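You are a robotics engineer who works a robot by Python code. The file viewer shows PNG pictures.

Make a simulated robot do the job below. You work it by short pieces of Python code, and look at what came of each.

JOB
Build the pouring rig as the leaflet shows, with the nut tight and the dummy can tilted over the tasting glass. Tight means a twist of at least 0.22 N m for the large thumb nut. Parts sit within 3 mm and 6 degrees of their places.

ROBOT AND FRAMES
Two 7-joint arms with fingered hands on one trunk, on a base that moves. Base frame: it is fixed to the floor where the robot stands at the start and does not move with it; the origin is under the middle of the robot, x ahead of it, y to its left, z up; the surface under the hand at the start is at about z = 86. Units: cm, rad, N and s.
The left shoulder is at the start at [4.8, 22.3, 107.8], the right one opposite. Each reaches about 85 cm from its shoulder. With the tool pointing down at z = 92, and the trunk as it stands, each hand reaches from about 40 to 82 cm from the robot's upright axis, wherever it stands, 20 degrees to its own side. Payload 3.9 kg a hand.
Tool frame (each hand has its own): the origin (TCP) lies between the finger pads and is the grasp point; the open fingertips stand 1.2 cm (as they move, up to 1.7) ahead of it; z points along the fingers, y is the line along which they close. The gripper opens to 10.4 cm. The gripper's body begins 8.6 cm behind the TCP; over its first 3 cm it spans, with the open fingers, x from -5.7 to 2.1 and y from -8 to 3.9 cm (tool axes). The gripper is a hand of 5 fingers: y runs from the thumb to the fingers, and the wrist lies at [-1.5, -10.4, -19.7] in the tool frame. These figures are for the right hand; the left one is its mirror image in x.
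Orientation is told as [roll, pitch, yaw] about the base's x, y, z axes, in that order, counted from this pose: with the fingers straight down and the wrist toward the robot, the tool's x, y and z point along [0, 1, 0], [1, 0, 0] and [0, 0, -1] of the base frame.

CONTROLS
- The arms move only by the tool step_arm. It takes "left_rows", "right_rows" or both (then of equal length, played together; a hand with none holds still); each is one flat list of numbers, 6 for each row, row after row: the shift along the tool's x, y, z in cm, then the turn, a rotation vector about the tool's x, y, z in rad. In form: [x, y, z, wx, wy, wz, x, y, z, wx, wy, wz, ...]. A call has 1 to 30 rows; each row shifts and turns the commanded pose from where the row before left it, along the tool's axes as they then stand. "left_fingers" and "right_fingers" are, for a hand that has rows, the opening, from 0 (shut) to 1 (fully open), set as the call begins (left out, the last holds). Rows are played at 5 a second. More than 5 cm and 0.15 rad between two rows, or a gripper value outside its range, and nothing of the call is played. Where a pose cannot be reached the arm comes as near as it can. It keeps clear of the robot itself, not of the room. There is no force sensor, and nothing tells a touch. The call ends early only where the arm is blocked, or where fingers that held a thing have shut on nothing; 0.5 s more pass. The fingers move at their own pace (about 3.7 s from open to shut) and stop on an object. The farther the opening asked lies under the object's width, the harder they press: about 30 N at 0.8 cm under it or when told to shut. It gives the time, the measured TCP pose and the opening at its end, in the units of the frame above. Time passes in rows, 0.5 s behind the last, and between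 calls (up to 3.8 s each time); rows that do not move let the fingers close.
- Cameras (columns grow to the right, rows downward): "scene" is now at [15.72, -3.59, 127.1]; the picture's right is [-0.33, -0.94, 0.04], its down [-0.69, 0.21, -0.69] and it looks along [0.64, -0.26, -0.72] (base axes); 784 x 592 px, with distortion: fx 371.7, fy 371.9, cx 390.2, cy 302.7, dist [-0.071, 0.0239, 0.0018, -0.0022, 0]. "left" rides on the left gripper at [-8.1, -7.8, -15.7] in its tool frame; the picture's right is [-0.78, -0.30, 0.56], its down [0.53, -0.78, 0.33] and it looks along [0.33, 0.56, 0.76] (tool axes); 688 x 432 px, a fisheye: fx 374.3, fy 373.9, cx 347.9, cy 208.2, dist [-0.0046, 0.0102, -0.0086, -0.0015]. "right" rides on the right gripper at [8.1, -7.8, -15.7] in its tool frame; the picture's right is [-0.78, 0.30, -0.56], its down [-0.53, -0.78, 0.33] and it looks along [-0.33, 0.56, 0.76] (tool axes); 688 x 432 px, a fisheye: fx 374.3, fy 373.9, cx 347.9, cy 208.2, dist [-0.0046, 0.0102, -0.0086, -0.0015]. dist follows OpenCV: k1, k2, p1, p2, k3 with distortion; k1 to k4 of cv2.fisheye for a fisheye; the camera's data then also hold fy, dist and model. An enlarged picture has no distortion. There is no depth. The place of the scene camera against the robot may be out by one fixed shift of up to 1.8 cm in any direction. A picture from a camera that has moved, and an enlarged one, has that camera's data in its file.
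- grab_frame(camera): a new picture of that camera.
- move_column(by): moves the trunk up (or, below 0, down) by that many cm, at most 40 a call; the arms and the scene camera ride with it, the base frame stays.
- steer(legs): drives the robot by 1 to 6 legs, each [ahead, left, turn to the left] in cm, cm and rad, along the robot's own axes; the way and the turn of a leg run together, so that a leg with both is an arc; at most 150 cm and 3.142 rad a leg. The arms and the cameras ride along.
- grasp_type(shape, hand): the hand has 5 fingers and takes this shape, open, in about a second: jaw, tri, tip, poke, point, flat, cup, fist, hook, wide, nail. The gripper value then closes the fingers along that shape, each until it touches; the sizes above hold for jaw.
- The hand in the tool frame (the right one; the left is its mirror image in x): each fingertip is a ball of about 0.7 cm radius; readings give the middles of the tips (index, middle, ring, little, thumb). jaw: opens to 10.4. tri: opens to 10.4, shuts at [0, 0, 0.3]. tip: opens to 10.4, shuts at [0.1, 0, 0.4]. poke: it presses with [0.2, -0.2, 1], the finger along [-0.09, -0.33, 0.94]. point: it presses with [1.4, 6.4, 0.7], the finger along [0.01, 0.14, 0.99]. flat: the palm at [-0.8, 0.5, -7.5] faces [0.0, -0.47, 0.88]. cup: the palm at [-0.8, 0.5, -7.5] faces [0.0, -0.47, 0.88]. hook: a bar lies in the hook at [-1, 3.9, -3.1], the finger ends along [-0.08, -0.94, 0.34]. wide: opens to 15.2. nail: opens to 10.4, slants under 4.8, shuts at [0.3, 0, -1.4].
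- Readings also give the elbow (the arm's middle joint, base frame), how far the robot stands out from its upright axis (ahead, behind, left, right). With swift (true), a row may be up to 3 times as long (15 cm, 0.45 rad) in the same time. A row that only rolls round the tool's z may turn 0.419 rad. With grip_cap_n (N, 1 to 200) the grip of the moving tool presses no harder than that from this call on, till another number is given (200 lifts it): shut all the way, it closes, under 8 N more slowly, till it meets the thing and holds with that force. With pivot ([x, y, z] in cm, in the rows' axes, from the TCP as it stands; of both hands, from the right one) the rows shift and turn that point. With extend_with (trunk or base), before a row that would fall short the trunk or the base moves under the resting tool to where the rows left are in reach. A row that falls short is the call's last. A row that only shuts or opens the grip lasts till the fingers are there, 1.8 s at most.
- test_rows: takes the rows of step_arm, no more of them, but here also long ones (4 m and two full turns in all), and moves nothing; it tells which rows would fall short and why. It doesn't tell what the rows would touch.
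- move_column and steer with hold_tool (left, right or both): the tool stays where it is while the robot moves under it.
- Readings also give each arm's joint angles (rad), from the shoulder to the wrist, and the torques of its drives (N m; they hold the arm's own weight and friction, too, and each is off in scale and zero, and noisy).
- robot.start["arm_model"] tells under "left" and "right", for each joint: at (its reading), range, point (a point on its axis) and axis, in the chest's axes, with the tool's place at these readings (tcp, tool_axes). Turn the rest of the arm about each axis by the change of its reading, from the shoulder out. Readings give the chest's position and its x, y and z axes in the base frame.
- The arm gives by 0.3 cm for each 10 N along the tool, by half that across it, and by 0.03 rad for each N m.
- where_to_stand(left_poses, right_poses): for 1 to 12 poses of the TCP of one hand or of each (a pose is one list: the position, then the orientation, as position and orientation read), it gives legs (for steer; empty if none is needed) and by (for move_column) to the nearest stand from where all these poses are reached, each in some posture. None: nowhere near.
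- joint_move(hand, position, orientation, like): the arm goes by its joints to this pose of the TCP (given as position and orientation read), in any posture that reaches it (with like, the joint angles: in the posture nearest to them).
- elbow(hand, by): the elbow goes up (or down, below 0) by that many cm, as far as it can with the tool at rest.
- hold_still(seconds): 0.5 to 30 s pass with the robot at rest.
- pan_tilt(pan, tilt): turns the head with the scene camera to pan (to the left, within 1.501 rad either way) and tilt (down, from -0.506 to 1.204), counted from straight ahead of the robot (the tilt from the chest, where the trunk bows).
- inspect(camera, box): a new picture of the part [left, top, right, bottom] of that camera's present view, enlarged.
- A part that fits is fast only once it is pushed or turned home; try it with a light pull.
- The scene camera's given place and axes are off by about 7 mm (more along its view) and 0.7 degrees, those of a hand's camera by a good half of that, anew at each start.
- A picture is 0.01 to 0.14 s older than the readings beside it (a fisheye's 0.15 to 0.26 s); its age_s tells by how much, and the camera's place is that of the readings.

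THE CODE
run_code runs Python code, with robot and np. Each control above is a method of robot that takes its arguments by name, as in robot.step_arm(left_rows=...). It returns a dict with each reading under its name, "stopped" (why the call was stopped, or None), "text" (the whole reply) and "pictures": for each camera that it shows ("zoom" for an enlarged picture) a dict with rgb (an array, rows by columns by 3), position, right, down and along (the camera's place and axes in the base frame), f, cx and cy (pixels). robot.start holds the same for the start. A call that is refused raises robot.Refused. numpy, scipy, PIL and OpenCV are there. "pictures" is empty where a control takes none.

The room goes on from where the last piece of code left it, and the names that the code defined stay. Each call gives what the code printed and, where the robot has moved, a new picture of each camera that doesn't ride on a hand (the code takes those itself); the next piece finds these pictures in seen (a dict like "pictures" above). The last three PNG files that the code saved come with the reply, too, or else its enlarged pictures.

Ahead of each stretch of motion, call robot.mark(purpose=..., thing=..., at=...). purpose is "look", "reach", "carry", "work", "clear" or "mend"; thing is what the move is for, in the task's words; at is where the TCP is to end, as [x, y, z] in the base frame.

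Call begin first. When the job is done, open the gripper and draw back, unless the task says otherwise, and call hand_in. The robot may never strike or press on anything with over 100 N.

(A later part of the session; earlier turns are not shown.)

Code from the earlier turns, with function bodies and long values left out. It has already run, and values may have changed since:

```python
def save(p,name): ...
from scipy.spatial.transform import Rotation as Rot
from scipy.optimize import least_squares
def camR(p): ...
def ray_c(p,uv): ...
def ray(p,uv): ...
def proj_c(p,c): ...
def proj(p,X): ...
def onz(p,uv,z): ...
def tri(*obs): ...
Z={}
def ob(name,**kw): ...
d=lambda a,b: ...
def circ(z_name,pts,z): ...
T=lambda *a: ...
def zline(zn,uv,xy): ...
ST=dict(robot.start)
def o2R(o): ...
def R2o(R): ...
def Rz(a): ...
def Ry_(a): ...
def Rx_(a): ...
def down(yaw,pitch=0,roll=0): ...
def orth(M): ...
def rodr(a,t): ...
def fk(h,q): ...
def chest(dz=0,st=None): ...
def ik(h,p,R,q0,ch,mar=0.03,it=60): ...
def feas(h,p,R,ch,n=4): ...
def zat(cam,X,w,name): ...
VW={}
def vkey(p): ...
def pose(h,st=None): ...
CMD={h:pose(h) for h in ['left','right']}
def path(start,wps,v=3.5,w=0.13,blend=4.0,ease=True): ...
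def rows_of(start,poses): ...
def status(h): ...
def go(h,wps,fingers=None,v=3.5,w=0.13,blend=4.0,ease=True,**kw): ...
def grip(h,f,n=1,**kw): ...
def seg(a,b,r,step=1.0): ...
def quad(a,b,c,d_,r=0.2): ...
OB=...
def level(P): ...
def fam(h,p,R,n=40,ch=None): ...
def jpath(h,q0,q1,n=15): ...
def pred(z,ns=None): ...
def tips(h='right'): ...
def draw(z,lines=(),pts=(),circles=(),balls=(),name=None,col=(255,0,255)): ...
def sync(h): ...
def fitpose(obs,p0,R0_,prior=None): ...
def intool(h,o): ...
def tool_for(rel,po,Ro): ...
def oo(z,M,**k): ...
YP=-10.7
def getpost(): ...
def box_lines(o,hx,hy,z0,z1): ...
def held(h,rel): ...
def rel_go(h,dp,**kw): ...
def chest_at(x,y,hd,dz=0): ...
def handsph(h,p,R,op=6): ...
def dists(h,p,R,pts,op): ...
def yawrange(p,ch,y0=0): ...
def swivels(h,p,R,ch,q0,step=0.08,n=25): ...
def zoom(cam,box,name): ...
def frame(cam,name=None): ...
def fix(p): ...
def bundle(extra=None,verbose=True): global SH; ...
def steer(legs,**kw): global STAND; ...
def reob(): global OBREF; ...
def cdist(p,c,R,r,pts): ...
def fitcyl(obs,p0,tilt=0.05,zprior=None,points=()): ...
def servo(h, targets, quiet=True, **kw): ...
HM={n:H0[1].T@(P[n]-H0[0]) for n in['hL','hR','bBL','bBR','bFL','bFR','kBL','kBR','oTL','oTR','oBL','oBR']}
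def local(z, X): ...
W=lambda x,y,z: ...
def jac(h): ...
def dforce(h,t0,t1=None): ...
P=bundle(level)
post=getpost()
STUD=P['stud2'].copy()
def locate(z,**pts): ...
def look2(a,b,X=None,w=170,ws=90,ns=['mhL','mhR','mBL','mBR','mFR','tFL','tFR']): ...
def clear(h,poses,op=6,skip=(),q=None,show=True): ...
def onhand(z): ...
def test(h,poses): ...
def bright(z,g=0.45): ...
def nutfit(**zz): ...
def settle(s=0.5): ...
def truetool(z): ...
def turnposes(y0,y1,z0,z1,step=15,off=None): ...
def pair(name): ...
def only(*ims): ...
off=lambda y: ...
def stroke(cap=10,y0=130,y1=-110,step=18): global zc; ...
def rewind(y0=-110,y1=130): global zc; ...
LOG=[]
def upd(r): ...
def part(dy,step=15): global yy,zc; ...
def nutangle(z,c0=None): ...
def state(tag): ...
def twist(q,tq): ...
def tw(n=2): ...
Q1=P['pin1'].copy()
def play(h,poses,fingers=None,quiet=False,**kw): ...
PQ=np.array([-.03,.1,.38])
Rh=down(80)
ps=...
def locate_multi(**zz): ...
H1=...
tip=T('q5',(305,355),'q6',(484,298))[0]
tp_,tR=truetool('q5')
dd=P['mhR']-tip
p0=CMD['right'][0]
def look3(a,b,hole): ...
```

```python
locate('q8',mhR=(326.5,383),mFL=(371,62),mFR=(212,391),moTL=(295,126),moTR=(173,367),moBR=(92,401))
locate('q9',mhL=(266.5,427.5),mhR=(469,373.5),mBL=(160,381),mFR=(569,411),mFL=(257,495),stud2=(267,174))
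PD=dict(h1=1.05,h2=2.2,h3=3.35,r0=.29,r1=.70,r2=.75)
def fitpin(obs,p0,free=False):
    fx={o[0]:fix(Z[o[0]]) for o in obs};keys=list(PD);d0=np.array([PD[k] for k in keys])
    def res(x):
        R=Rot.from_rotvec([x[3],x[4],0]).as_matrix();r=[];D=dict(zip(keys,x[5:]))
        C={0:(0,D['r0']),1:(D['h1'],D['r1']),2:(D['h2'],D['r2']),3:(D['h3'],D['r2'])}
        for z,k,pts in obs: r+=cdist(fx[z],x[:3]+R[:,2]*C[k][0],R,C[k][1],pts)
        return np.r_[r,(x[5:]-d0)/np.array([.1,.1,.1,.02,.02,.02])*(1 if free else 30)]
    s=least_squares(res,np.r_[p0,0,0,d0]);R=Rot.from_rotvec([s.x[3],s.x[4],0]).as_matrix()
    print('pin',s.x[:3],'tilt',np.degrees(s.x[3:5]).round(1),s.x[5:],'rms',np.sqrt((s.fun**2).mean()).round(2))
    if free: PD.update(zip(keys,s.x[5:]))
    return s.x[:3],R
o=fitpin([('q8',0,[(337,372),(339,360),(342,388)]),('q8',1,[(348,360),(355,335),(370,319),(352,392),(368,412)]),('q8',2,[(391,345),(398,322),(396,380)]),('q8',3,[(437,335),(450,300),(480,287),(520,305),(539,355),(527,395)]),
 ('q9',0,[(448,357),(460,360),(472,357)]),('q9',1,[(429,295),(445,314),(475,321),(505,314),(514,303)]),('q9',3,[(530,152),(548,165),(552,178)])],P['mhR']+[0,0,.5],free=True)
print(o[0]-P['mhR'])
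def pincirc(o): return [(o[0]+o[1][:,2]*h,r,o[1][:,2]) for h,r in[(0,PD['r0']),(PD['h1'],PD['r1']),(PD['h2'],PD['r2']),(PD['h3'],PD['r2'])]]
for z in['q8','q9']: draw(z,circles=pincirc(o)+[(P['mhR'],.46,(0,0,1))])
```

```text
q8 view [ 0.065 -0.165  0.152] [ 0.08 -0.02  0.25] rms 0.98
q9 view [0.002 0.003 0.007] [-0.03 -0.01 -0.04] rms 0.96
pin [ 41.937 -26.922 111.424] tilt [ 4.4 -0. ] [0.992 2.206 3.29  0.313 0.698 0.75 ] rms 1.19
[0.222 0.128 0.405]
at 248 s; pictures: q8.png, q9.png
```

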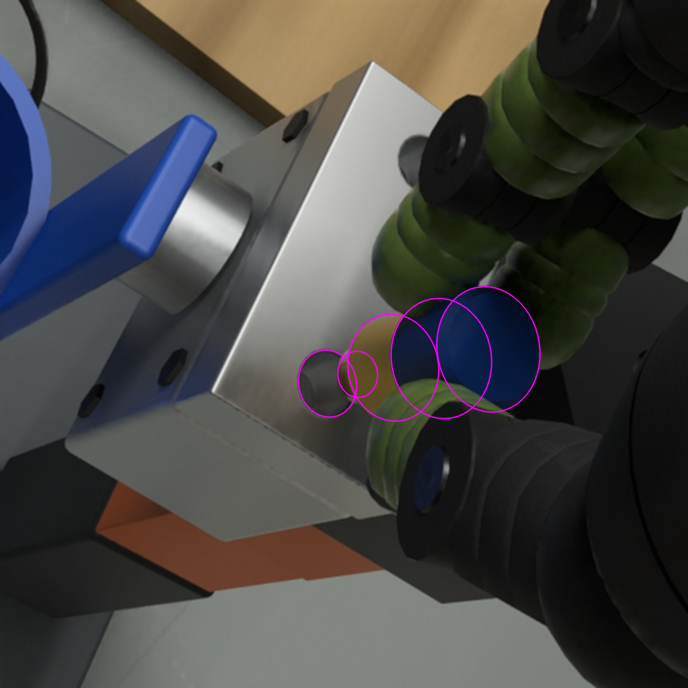

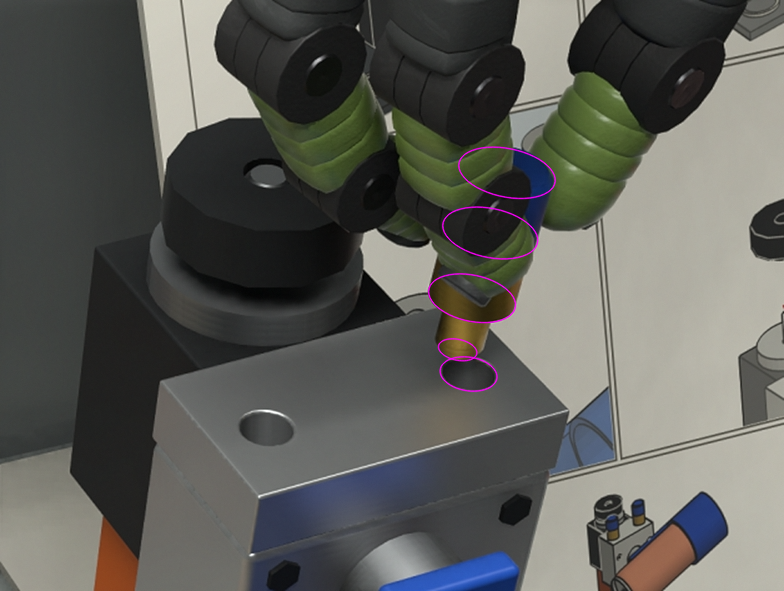

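```python
def correct(o,target,gain=1.0,rot=1.0,n=2):
    p,R=CMD['right'];rv=np.cross(o[1][:,2],[0,0,1])*rot;arm=o[0]-pose('right')[0];out=[]
    for t in np.arange(1,n+1)/n:
        D=Rot.from_rotvec(rv*t).as_matrix();out.append((p+arm-D@arm+t*gain*(target-o[0]),D@R))
    play('right',out,quiet=True);settle()
correct(o,P['mhR']+[0,0,.3],gain=.9,rot=.85)
look3('q8','q9','mhR')
```

```text
right t 249.6 p [ 41.54 -26.9  114.54] o [-1.1  3.5 79.7] err [-0.234  0.143 -0.098] [ 0.09 -0.53 -0.25] grip 0.84 
   q [2.105, 1.494, -1.808, 1.71, 2.178, -1.583, -1.101] tq [7.94, -6.72, 7.57, -1.21, 0.62, 0.29, 0.0] elbow [12.24, -40.42, 126.29]
q8 {'mhL': (425, 145), 'mhR': (324, 364), 'mBL': (530, 155), 'mBR': (390, 491), 'mFR': (209, 372), 'mFL': (376, 41), 'moTL': (297, 98), 'moTR': (173, 341), 'moBR': (90, 362), 'stud2': (648, 364)}
q9 {'mhL': (264, 429), 'mhR': (466, 374), 'mBL': (157, 383), 'mBR': (462, 304), 'mFR': (568, 411), 'mFL': (257, 495), 'moTL': (281, 577), 'moTR': (512, 510), 'stud2': (266, 176)}
at 250 s; pictures: scene, q8.png, q9.png
```

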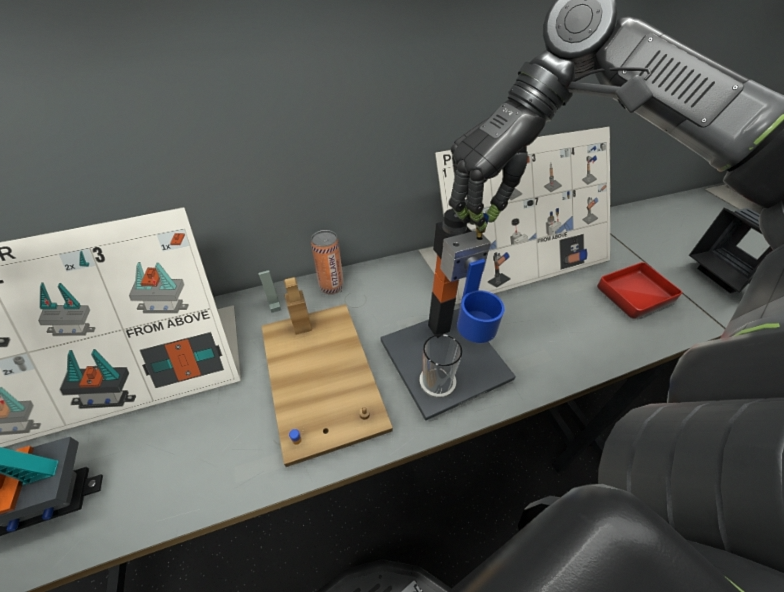

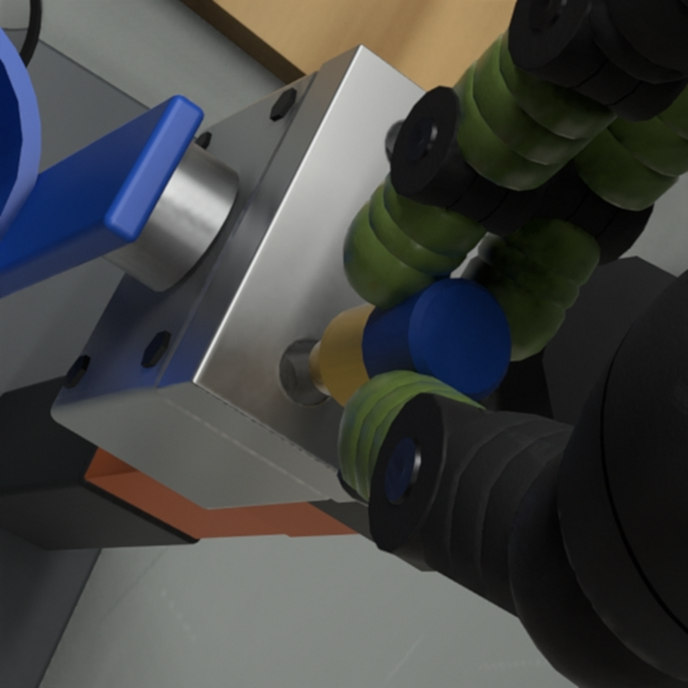

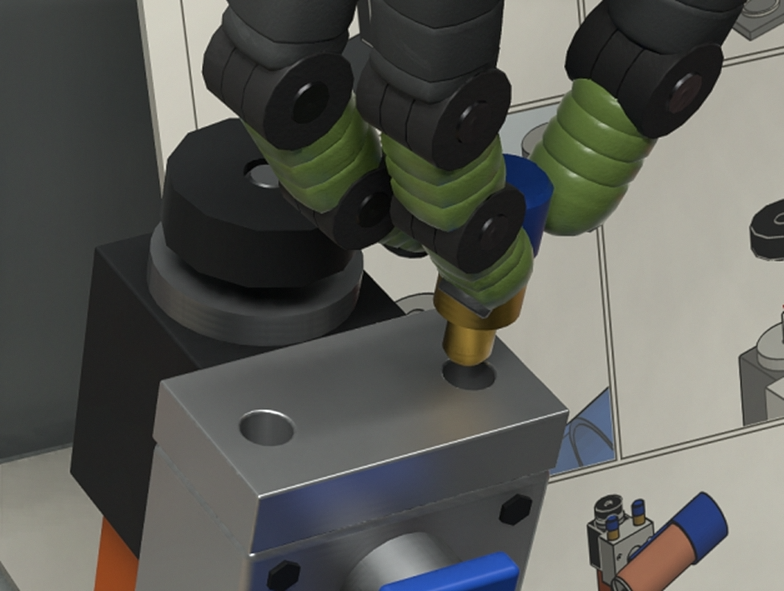

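```python
locate('q8',mhR=(307.5,372),mFL=(360,44),mFR=(192,380),moTL=(283,104),moTR=(156,349),moBR=(78,372))
locate('q9',mhL=(266.5,427.5),mhR=(469,373.5),mBL=(160,381),mFR=(569,411),mFL=(257,495))
sh=lambda pts,d:[(u+d[0],v+d[1]) for u,v in pts]
D=(-28.5,-8)
o=fitpin([('q8',0,sh([(337,372),(339,360),(342,388)],D)),('q8',1,sh([(348,360),(355,335),(370,319),(352,392),(368,412)],D)),('q8',2,sh([(391,345),(398,322),(396,380)],D)),('q8',3,sh([(437,335),(450,300),(480,287),(520,305),(539,355),(527,395)],D)),
 ('q9',0,[(455,364),(468,367),(480,363)]),('q9',1,[(434,305),(450,323),(480,330),(510,323),(520,310)]),('q9',3,[(515,155),(540,165),(554,188)])],P['mhR']+[0,0,.3])
dd=P['mhR']-o[0];print(dd)
t0=np.mean([l[2] for l in LOG[-4:]],0)
if np.linalg.norm(dd[:2])<.2:
    p0,R0_=CMD['right']
    play('right',[(p0+[dd[0],dd[1],-z],R0_) for z in[0,.15,.35,.55,.75]],quiet=True);settle();print(dforce('right',t0))
    look3('q8','q9','mhR')
```

```text
q8 view [ 0.244 -0.042  0.13 ] [ 0.05 -0.03  0.25] rms 1.17
q9 view [ 0.001  0.007 -0.002] [-0.03 -0.01 -0.05] rms 0.99
pin [ 41.812 -26.971 111.374] tilt [ 1.1 -0. ] [0.991 2.207 3.291 0.313 0.698 0.75 ] rms 0.79
[-0.098 -0.079 -0.356]
right t 251.5 p [ 41.48 -26.97 113.9 ] o [-1.1  3.5 79.7] err [-0.196  0.152  0.012] [ 0.09 -0.53 -0.25] grip 0.84 
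   q [2.093, 1.503, -1.812, 1.723, 2.173, -1.569, -1.107] tq [8.45, -6.25, 7.68, -1.17, 0.75, 0.3, 0.04] elbow [11.82, -40.18, 126.2]
[ 0.308 -0.235 -0.51 ]
q8 {'mhL': (427, 139), 'mhR': (325, 364), 'mBL': (534, 150), 'mBR': (392, 495), 'mFR': (206, 373), 'mFL': (377, 32), 'moTL': (295, 92), 'moTR': (168, 341), 'moBR': (82, 363), 'stud2': (658, 365)}
q9 {'mhL': (263, 429), 'mhR': (466, 374), 'mBL': (157, 383), 'mBR': (462, 304), 'mFR': (567, 411), 'mFL': (257, 495), 'moTL': (281, 577), 'moTR': (512, 510), 'stud2': (265, 176)}
at 252 s; pictures: scene, q8.png, q9.png
```

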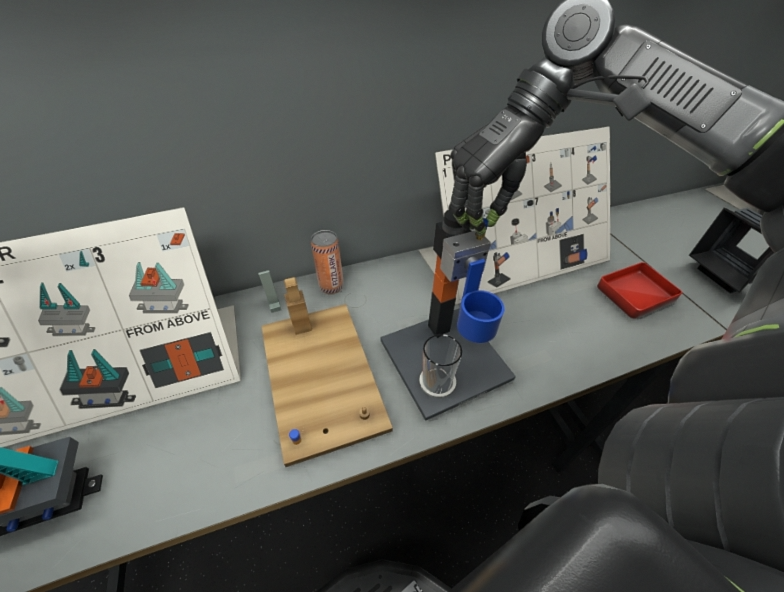

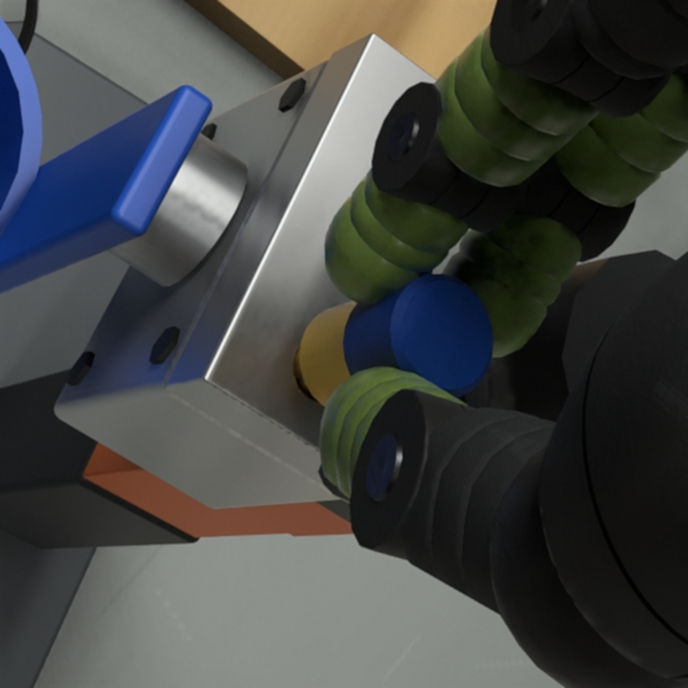

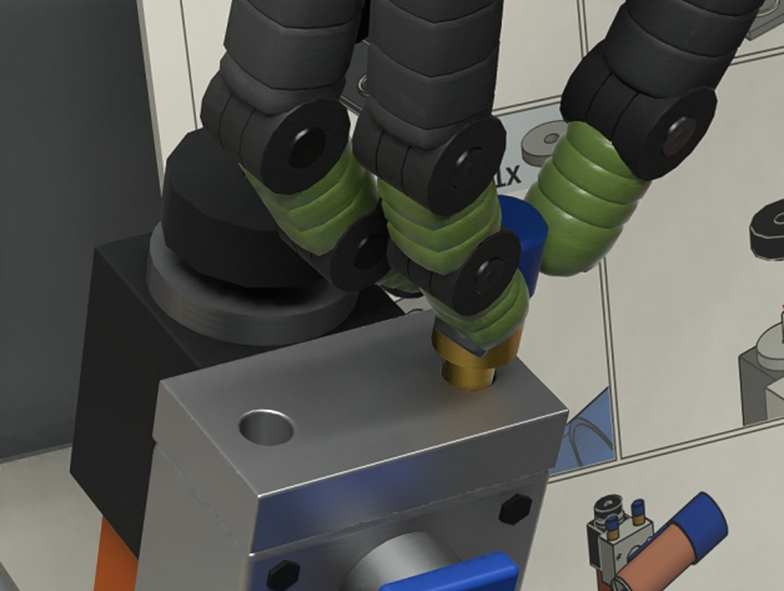

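```python
robot.mark(purpose='work',thing='first blue-capped pin',at=[41.5,-27,113.2])
for dz in[.3,.2,.17,.17,.15]:
    rel_go('right',[0,0,-dz],quiet=True,grip_cap_n=14);F=dforce('right',t0);print(pose('right')[0],CMD['right'][0],F)
    if F[2]>6: break
settle();print(dforce('right',t0))
look3('q8','q9','mhR')
```

```text
[ 41.55 -27.02 113.6 ] [ 41.676 -27.122 113.588] [-0.082 -1.261  0.876]
[ 41.62 -26.96 113.34] [ 41.676 -27.122 113.388] [-0.682 -1.831  2.787]
[ 41.53 -27.03 113.25] [ 41.676 -27.122 113.218] [ 0.242 -2.51   3.903]
[ 41.57 -27.02 113.13] [ 41.676 -27.122 113.048] [ 1.894 -4.303  7.604]
right t 254.0 p [ 41.57 -27.02 113.13] o [-1.2  3.5 79.7] err [-0.106  0.102  0.082] [ 0.08 -0.59 -0.25] grip 0.59 
   q [2.077, 1.51, -1.815, 1.73, 2.166, -1.55, -1.115] tq [5.23, -6.41, 5.31, 0.22, 0.87, -0.01, 0.08] elbow [11.66, -40.79, 126.15]
[ 1.458 -3.985  7.411]
q8 {'mhL': (423, 134), 'mhR': (320, 365), 'mBL': (531, 146), 'mBR': (389, 499), 'mFR': (200, 374), 'mFL': (371, 25), 'moTL': (286, 86), 'moTR': (158, 341), 'moBR': (68, 364), 'stud2': (661, 365)}
q9 {'mhL': (260, 429), 'mhR': (463, 375), 'mBL': (154, 384), 'mBR': (459, 304), 'mFR': (565, 411), 'mFL': (254, 496), 'moTL': (278, 577), 'moTR': (509, 511), 'stud2': (263, 176)}
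at 254 s; pictures: scene, q8.png, q9.png
```

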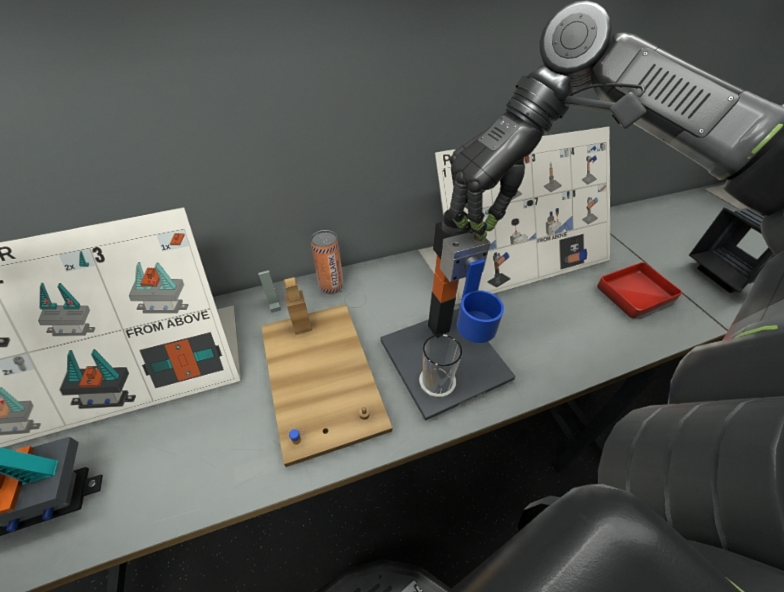

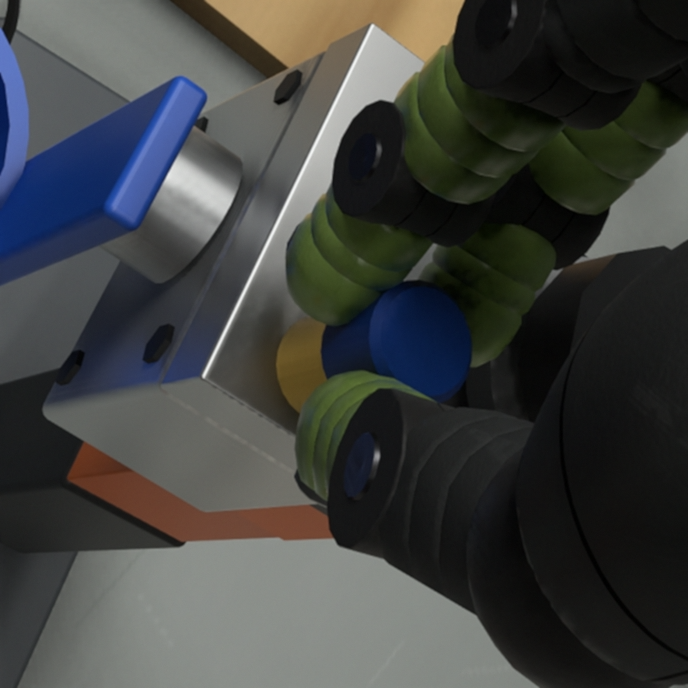

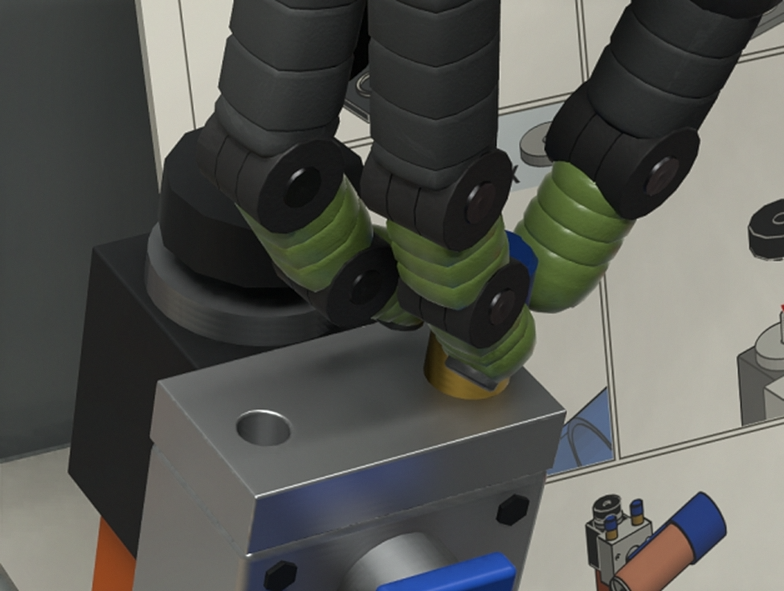

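```python
robot.mark(purpose='clear',thing='first blue-capped pin',at=[41.5,-27,118])
p0,R0_=CMD['right']
play('right',[(p0+[0,0,.2],R0_)]*5,fingers=0.21,quiet=True);print(ST['right_grip_width'],ST['right_fingertips'])
Rp=down(35);pp=Q1+[0,0,-.6]-Rp@PQ
robot.mark(purpose='reach',thing='second blue-capped pin',at=[float(x) for x in pp])
p0,R0_=CMD['right']
ps=path(CMD['right'],[(p0+[0,0,5],R0_),((45,-6,114),down(62)),((45,2,102),down(45)),(pp+[.3,0,7],Rp),(pp+[0,0,3.8],Rp)],blend=2.2,v=3.6)
clear('right',ps+[(pp,Rp)],op=3)
play('right',ps[:3],quiet=True);play('right',ps[3:],fingers=0.29,quiet=True);settle()
zat('right',Q1,150,'q1');onhand('q1');pred('q1',['pin1']);zat('scene',post+[-3,0,1.5],90,'q9')
```

```text
2.29 [[0.93, 1.83, 0.41], [-0.89, 1.79, 0.46], [-2.45, -0.71, -5.93], [-3.74, -0.84, -6.48], [0.04, -1.86, 0.27]]
{('post', 'hand'): (2.0, 0), ('head', 'hand'): (2.3, 0), ('table', 'hand'): (2.3, 17), ('head', 'arm'): (6.2, 17)} q [ 1.474  0.761 -2.062  2.253  0.46  -0.922  1.323] elbow [ 32.693 -29.441 121.097]
right t 260.9 p [41.73  5.62 93.24] o [-0.1  0.  35.1] err [ 0.046 -0.029 -0.108] [-0.09 -0.07  0.07] grip 2.97 
   q [1.534, 0.799, -1.998, 2.328, 0.576, -0.974, 1.265] tq [12.8, 0.3, 6.64, 1.01, -0.57, 0.16, 0.02] elbow [32.35, -30.19, 122.51]
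q1 {'pin1': (344, 318)}
at 261 s; pictures: scene, q1.png, q9.png
```

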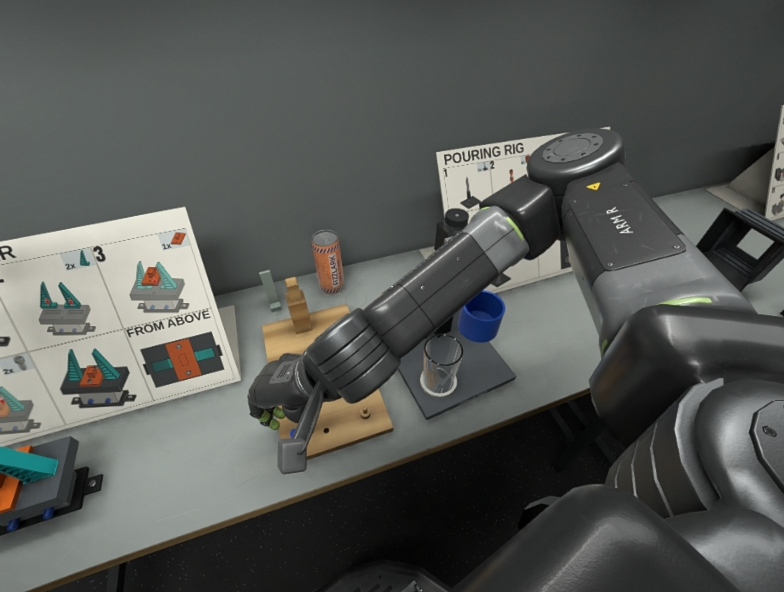

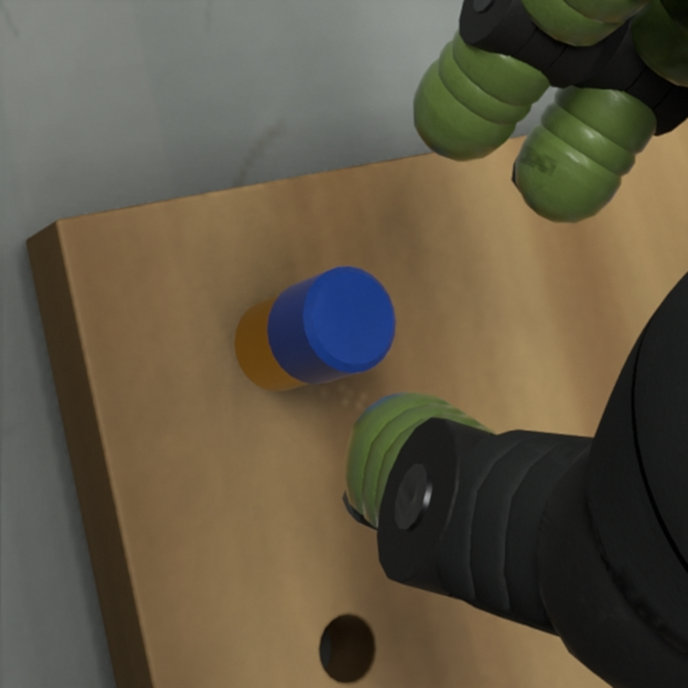

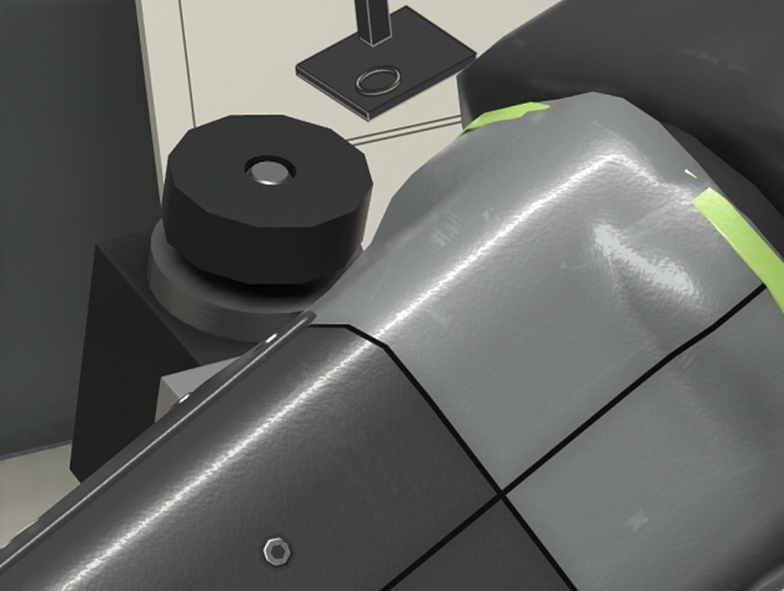

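```python
OB['pins']=np.vstack([seg(P['mhR'],P['mhR']+[0,0,1.8],.8),seg(STUD-[0,0,1],STUD-[0,0,1],2)])
Ql=onz(fix(Z['q1']),(352,318),Q1[2]+.03);print(Ql)
pp=Ql+[0,0,-.6]-Rp@np.array([-.03,-.05,.38]);dp=pp-pose('right')[0];print(dp);p0=CMD['right'][0]
clear('right',[(pp,Rp)],op=3)
play('right',[(p0+dp*[a,a,b],Rp) for a,b in[(.4,.15),(.9,.45),(1,.75),(1,.93),(1,1)]])
grip('right',0.0,3,grip_cap_n=9);print(ST['right_fingertips'])
assert ST['right_grip_width']>.5
robot.mark(purpose='carry',thing='second blue-capped pin',at=[42.5,-23.4,113.3])
p0=CMD['right'][0];up=[(p0+[0,0,z],Rp) for z in[.3,.9,1.8,3]]
Rh=down(42,2);ph=P['mhL']+[0,0,2.3]
ps=up+path(up[-1],[((45,2,103),down(45)),((46,-9,119),down(45)),(ph+[0,0,6],Rh),(ph+[0,0,2.2],Rh)],blend=2.5,v=3.5)
clear('right',ps,op=2);play('right',ps,quiet=True);settle();print(ST['right_fingertips'])
ns=['mhL','mhR','mBL','mBR','mFR','mFL','moTL','moTR','moBR','stud2']
zat('right',P['mhL']+[0,-1,1],180,'q8');pred('q8',ns);zat('scene',post+[-3,0,1.5],90,'q9');pred('q9',ns)
```

```text
[41.867  5.633 89.798]
[ 0.161  0.067 -3.662]
{('table', 'hand'): (2.4, 0), ('head', 'arm'): (5.9, 0), ('pins', 'arm'): (6.1, 0)} q [ 1.445  0.778 -2.022  2.252  0.475 -0.929  1.284] elbow [ 32.298 -29.656 120.429]
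right t 262.2 p [41.93  5.77 89.73] o [-0.1  0.  35.1] err [0.085 0.054 0.044] [-0.09 -0.07  0.07] grip 2.97 
   q [1.433, 0.778, -2.009, 2.264, 0.468, -0.948, 1.281] tq [12.51, 0.16, 6.43, 1.37, -0.63, 0.2, 0.06] elbow [32.22, -29.75, 119.92]
right t 264.6 p [41.92  5.78 89.75] o [-0.1  0.  35.1] err [0.075 0.064 0.064] [-0.09 -0.07  0.07] grip 0.8 
   q [1.433, 0.778, -2.009, 2.264, 0.468, -0.948, 1.281] tq [12.83, 0.29, 6.58, 1.48, -0.62, 0.16, 0.02] elbow [32.22, -29.75, 119.92]
[[0.78, 1.07, 0.4], [-0.83, 1.16, 0.41], [-2.45, -0.67, -6.4], [-3.53, -0.7, -6.91], [-0.06, -0.93, 0.27]]
{('post', 'hand'): (2.8, 20), ('head', 'hand'): (3.3, 20), ('pins', 'hand'): (1.8, 20), ('table', 'hand'): (2.8, 0), ('head', 'arm'): (6.1, 0), ('pins', 'arm'): (6.2, 0)} q [ 2.288  1.579 -1.908  1.971  1.905 -1.335 -0.309] elbow [  9.605 -40.588 125.023]
right t 269.8 p [ 42.49 -23.45 115.07] o [-0.2  1.9 41.9] err [-0.095 -0.08  -0.444] [-0.14 -0.19 -0.11] grip 0.81 
   q [2.201, 1.593, -1.829, 1.995, 1.892, -1.323, -0.302] tq [6.59, -7.52, 7.42, -1.78, 0.23, 0.66, 0.0] elbow [9.24, -40.6, 125.08]
[[0.78, 1.07, 0.4], [-0.99, 1.11, 0.32], [-2.55, -0.44, -6.6], [-3.73, -0.5, -6.99], [-0.02, -1.11, 0.3]]
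q8 {'mhL': (307, 263), 'mhR': (343, 485), 'mBL': (379, 197), 'mBR': (436, 521), 'mFR': (275, 571), 'mFL': (225, 220), 'moTL': (184, 271), 'moTR': (220, 524), 'moBR': (152, 521), 'stud2': (558, 323)}
q9 {'mhL': (263, 428), 'mhR': (465, 374), 'mBL': (158, 383), 'mBR': (461, 304), 'mFR': (566, 410), 'mFL': (257, 494), 'moTL': (281, 575), 'moTR': (510, 509), 'stud2': (265, 177)}
at 270 s; pictures: scene, q8.png, q9.png
```

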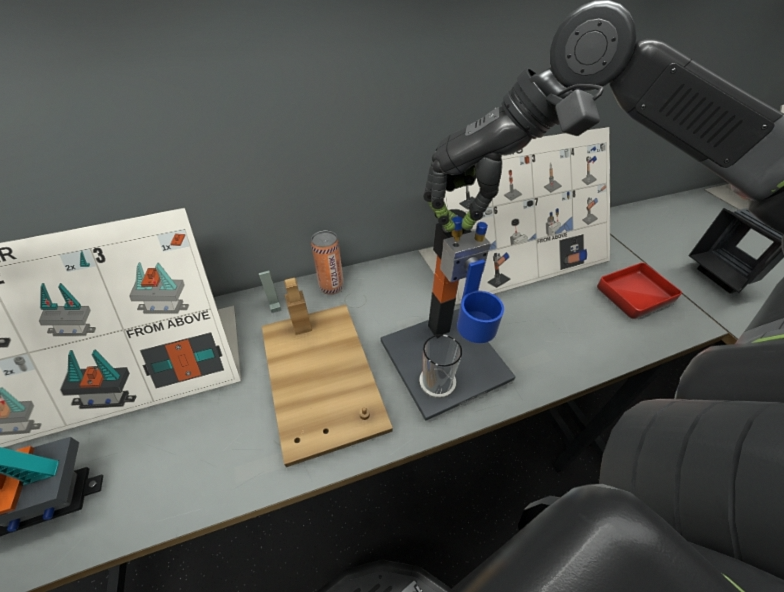

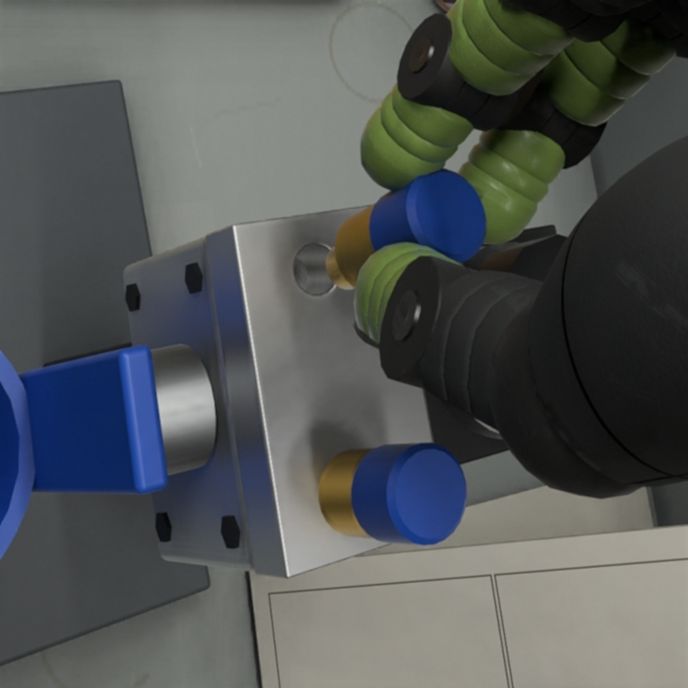

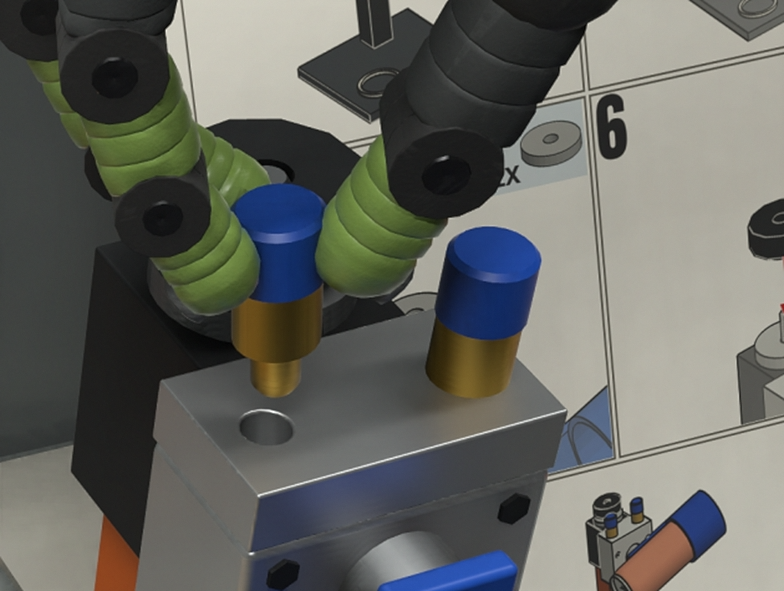

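```python
locate('q8',mhL=(316,269),mFL=(233,225),mFR=(287,576),moTL=(194,278),moTR=(231,531),moBR=(163,527),moBL=(133,297))
locate('q9',mhL=(266.5,427),mBL=(160,381),mFR=(567,410),mFL=(258,494))
hp=[(0,[(325,265),(328,253),(329,277)]),(1,[(335,250),(342,227),(357,213),(340,272),(352,287)]),(2,[(369,228),(376,205),(373,247)]),(3,[(405,210),(416,180),(442,170),(470,183),(487,222),(477,253)])]
o=fitpin([('q8',k,p) for k,p in hp]+[('q9',0,[(262,393),(275,396),(289,393)]),('q9',1,[(232,338),(246,356),(276,363),(306,356),(320,341)]),('q9',2,[(252,297),(278,302),(305,296)]),('q9',3,[(232,212),(250,236),(280,243),(310,235),(326,215)])],P['mhL']+[0,0,.6])
print(o[0]-P['mhL']);zq=Z['q8']
correct(o,P['mhL']+[0,0,.3],gain=.95,rot=.85)
zat('right',P['mhL']+[0,-1,1],180,'q10');pred('q10',ns);zat('scene',post+[-3,0,1.5],90,'q11')
```

```text
q8 view [-0.106 -0.062 -0.027] [ 0.07 -0.07  0.26] rms 0.76
q9 view [-0.009  0.007 -0.007] [-0.02 -0.01 -0.02] rms 0.75
pin [ 42.615 -23.474 111.791] tilt [-5.5  3.6] [0.991 2.205 3.29  0.313 0.698 0.75 ] rms 1.0
[ 0.03  -0.103  0.777]
right t 271.6 p [ 42.31 -23.63 114.76] o [ 1.  -3.4 42.1] err [-0.073 -0.09  -0.28 ] [-0.33 -0.33  0.04] grip 0.81 
   q [2.189, 1.663, -1.833, 2.005, 1.936, -1.253, -0.361] tq [6.02, -7.49, 7.47, -1.43, 0.31, 0.71, 0.02] elbow [7.34, -40.8, 123.98]
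q10 {'mhL': (300, 271), 'mhR': (347, 496), 'mBL': (367, 206), 'mBR': (442, 532), 'mFR': (284, 584), 'mFL': (216, 228), 'moTL': (173, 289), 'moTR': (221, 546), 'moBR': (145, 559), 'stud2': (555, 320)}
at 272 s; pictures: scene, q10.png, q11.png
```

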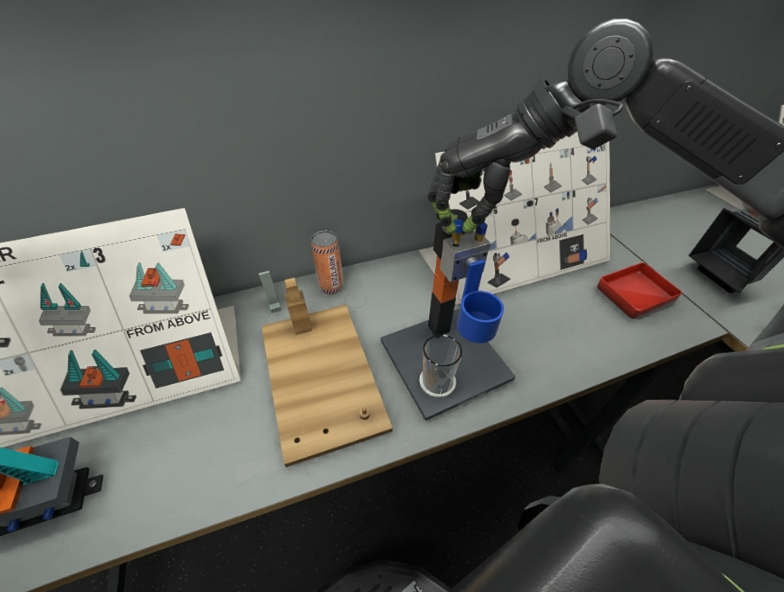

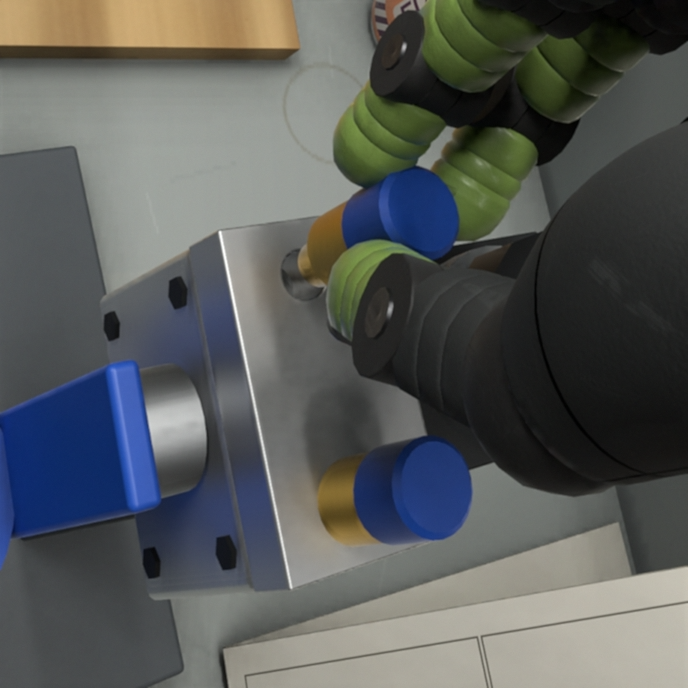

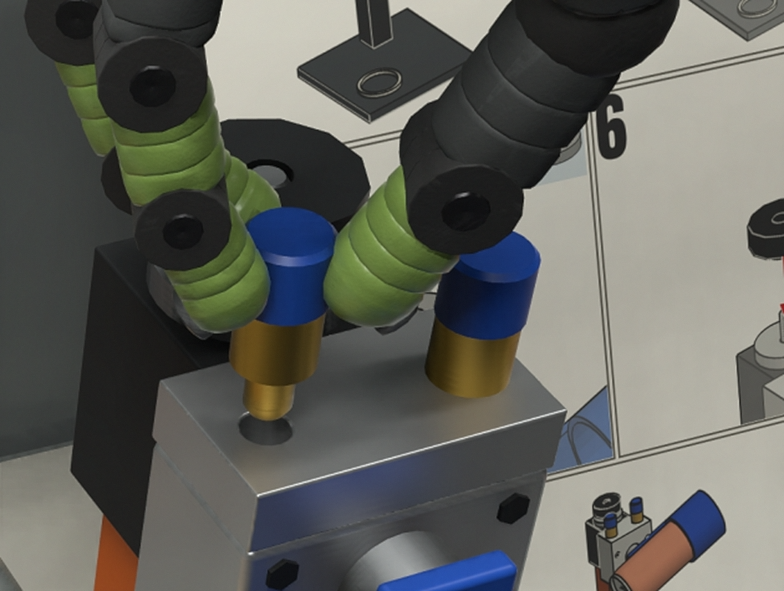

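```python
locate('q10',mhL=(304,274.5),mFL=(219,230),mFR=(289,588),moTL=(178,292),moTR=(226,553),moBR=(151,562),moBL=(112,326))
locate('q11',mhL=(265.5,427),mBL=(160,381),mFR=(567,410),mFL=(257,494))
def remap(pts,za,zb): return [tuple(proj_c(zb,ray_c(za,uv))[0]) for uv in pts]
o=fitpin([('q10',k,remap(p,zq,Z['q10'])) for k,p in hp]+[('q11',0,[(255,417),(268,420),(281,417)]),('q11',1,[(229,360),(243,378),(272,385),(302,379),(316,364)]),('q11',2,[(262,323),(282,326),(308,320)]),('q11',3,[(262,260),(290,267),(320,260),(336,240)])],P['mhL']+[0,0,.3])
dd=P['mhL']-o[0];print(dd)
t0=np.mean([l[2] for l in LOG[-4:]],0)
if np.linalg.norm(dd[:2])<.2:
    p0,R0_=CMD['right']
    play('right',[(p0+[dd[0],dd[1],-z],R0_) for z in[0,.15,.35,.55,.8]],quiet=True);F=dforce('right',t0);print(F)
    if F[2]<3:
        robot.mark(purpose='work',thing='second blue-capped pin',at=[42.4,-23.6,113.3])
        for dz in[.35,.2,.17,.17,.15]:
            rel_go('right',[0,0,-dz],quiet=True,grip_cap_n=12);F=dforce('right',t0);print(pose('right')[0],CMD['right'][0],F)
            if F[2]>5: break
zat('right',P['mhL']+[0,-1,1],180,'q10');zat('scene',post+[-3,0,1.5],90,'q11')
```

```text
q10 view [-0.038 -0.015  0.069] [ 0.03 -0.08  0.11] rms 0.9
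q11 view [-0.007  0.005 -0.003] [-0.02 -0.02 -0.03] rms 0.78
pin [ 42.59  -23.311 111.404] tilt [-1.2  0.8] [0.993 2.205 3.289 0.313 0.698 0.75 ] rms 1.02
[-0.005 -0.059 -0.389]
[0.406 0.098 4.019]
at 273 s; pictures: scene, q10.png, q11.png
```

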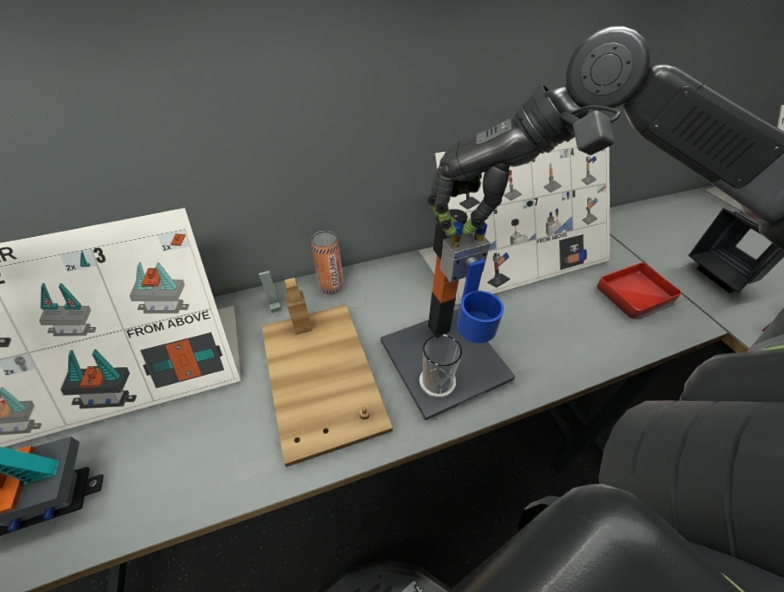

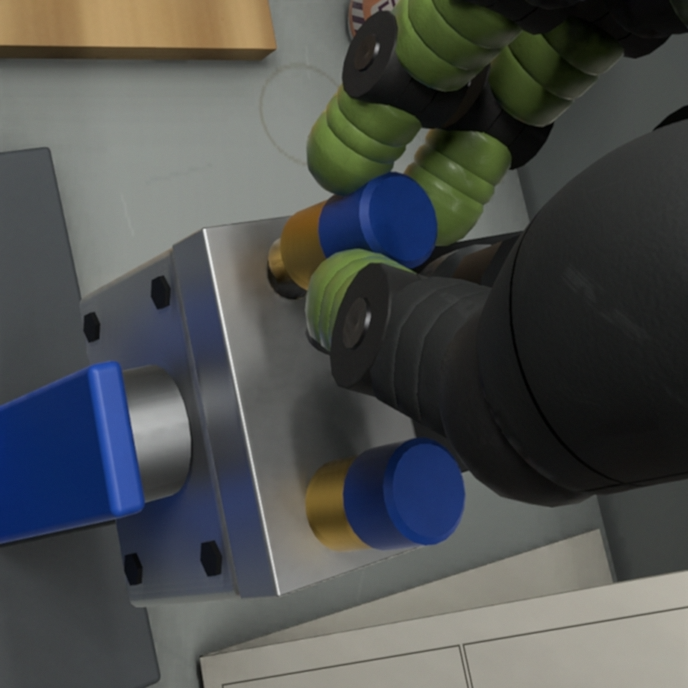

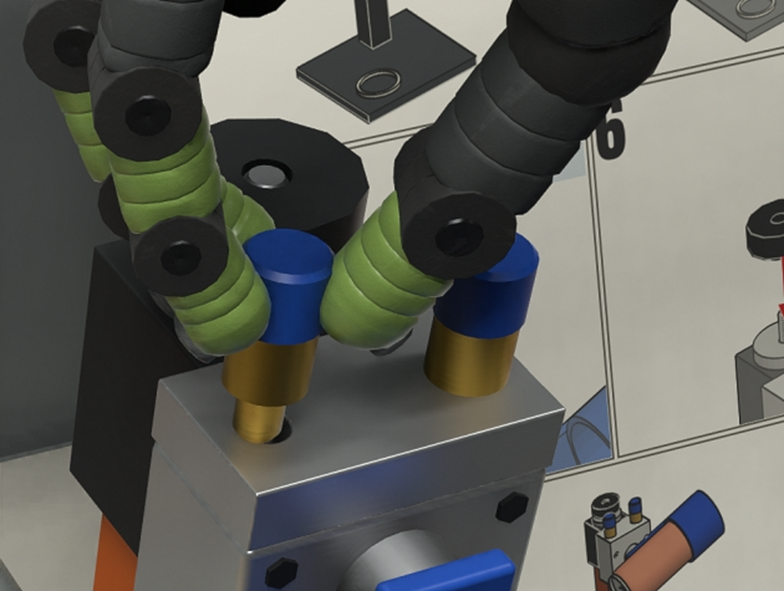

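```python
robot.mark(purpose='mend',thing='second blue-capped pin',at=[42.4,-23.7,113.3])
p0,R0_=CMD['right']
play('right',[(p0+[0,0,.35],R0_),(p0+[0,-.2,.4],R0_)],quiet=True);settle();print(dforce('right',t0))
zat('right',P['mhL']+[0,-1,1],180,'q10');zat('scene',post+[-3,0,1.5],90,'q11')
```

```text
right t 274.4 p [ 42.41 -23.78 114.39] o [ 1.1 -3.5 42. ] err [ 0.032  0.019 -0.25 ] [-0.21 -0.3  -0.01] grip 0.81 
   q [2.178, 1.667, -1.834, 1.998, 1.936, -1.246, -0.375] tq [6.14, -7.3, 7.47, -1.34, 0.3, 0.7, 0.03] elbow [7.38, -40.74, 123.58]
[ 0.114 -0.227  0.036]
at 274 s; pictures: scene, q10.png, q11.png
```

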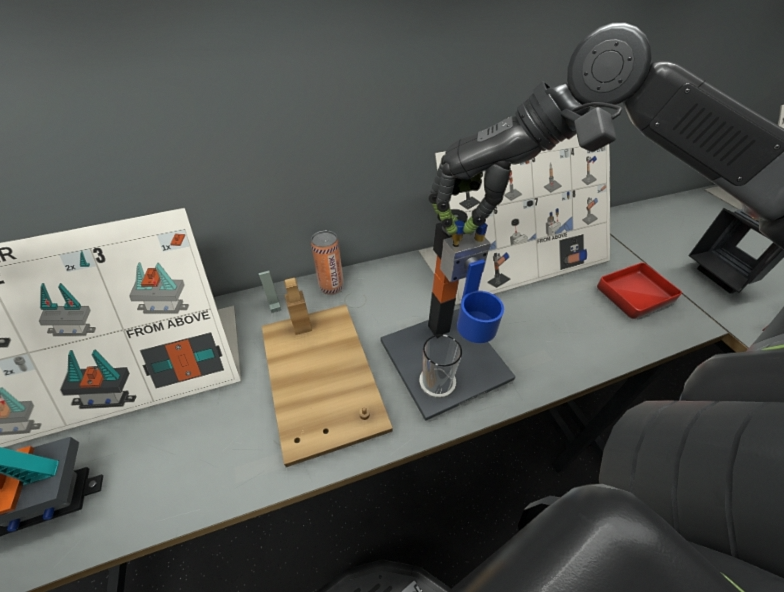

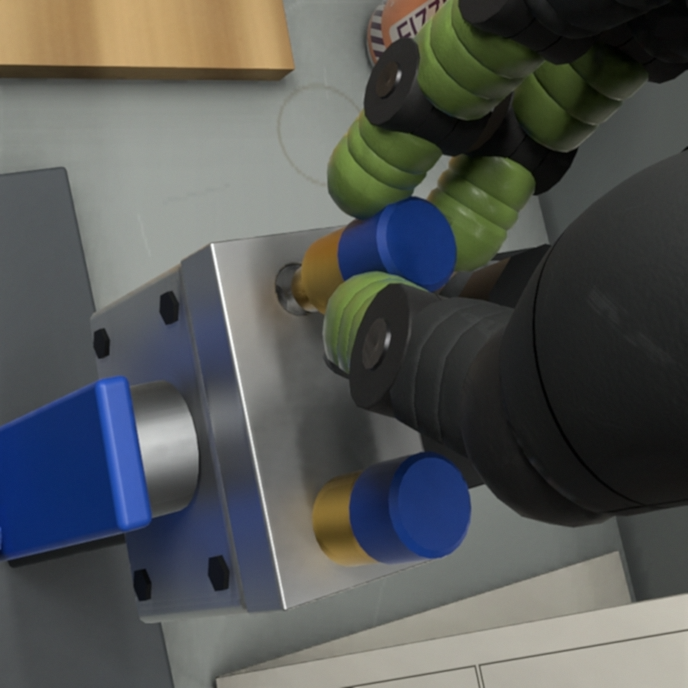

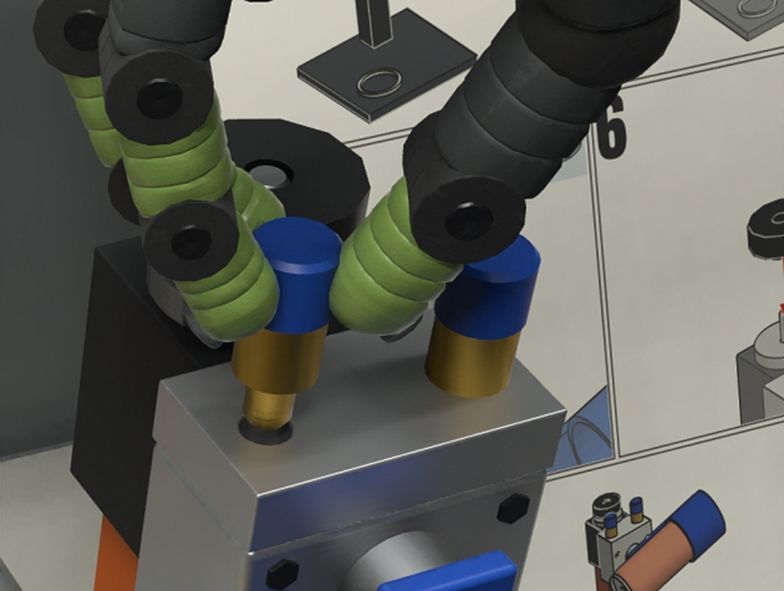

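```python
p0,R0_=CMD['right']
play('right',[(p0+[0,-.06,-z],R0_) for z in[.15,.35,.55]],quiet=True);F=dforce('right',t0);print(F)
if F[2]<3:
    robot.mark(purpose='work',thing='second blue-capped pin',at=[42.4,-23.7,113.3])
    for dz in[.35,.2,.17,.17,.15]:
        rel_go('right',[0,0.03,-dz],quiet=True,grip_cap_n=12);F=dforce('right',t0);print(pose('right')[0],CMD['right'][0],F)
        if F[2]>5: break
zat('right',P['mhL']+[0,-1,1],180,'q10');zat('scene',post+[-3,0,1.5],90,'q11')
```

```text
[-0.301  0.246  0.851]
[ 42.37 -23.68 113.6 ] [ 42.378 -23.829 113.74 ] [-0.998 -0.455  0.807]
[ 42.35 -23.77 113.33] [ 42.378 -23.799 113.54 ] [-1.747 -0.829  3.283]
[ 42.31 -23.63 113.34] [ 42.378 -23.769 113.37 ] [-1.634 -0.903  3.798]
[ 42.31 -23.62 113.31] [ 42.378 -23.739 113.2  ] [-2.224 -1.141  7.076]
at 277 s; pictures: scene, q10.png, q11.png
```

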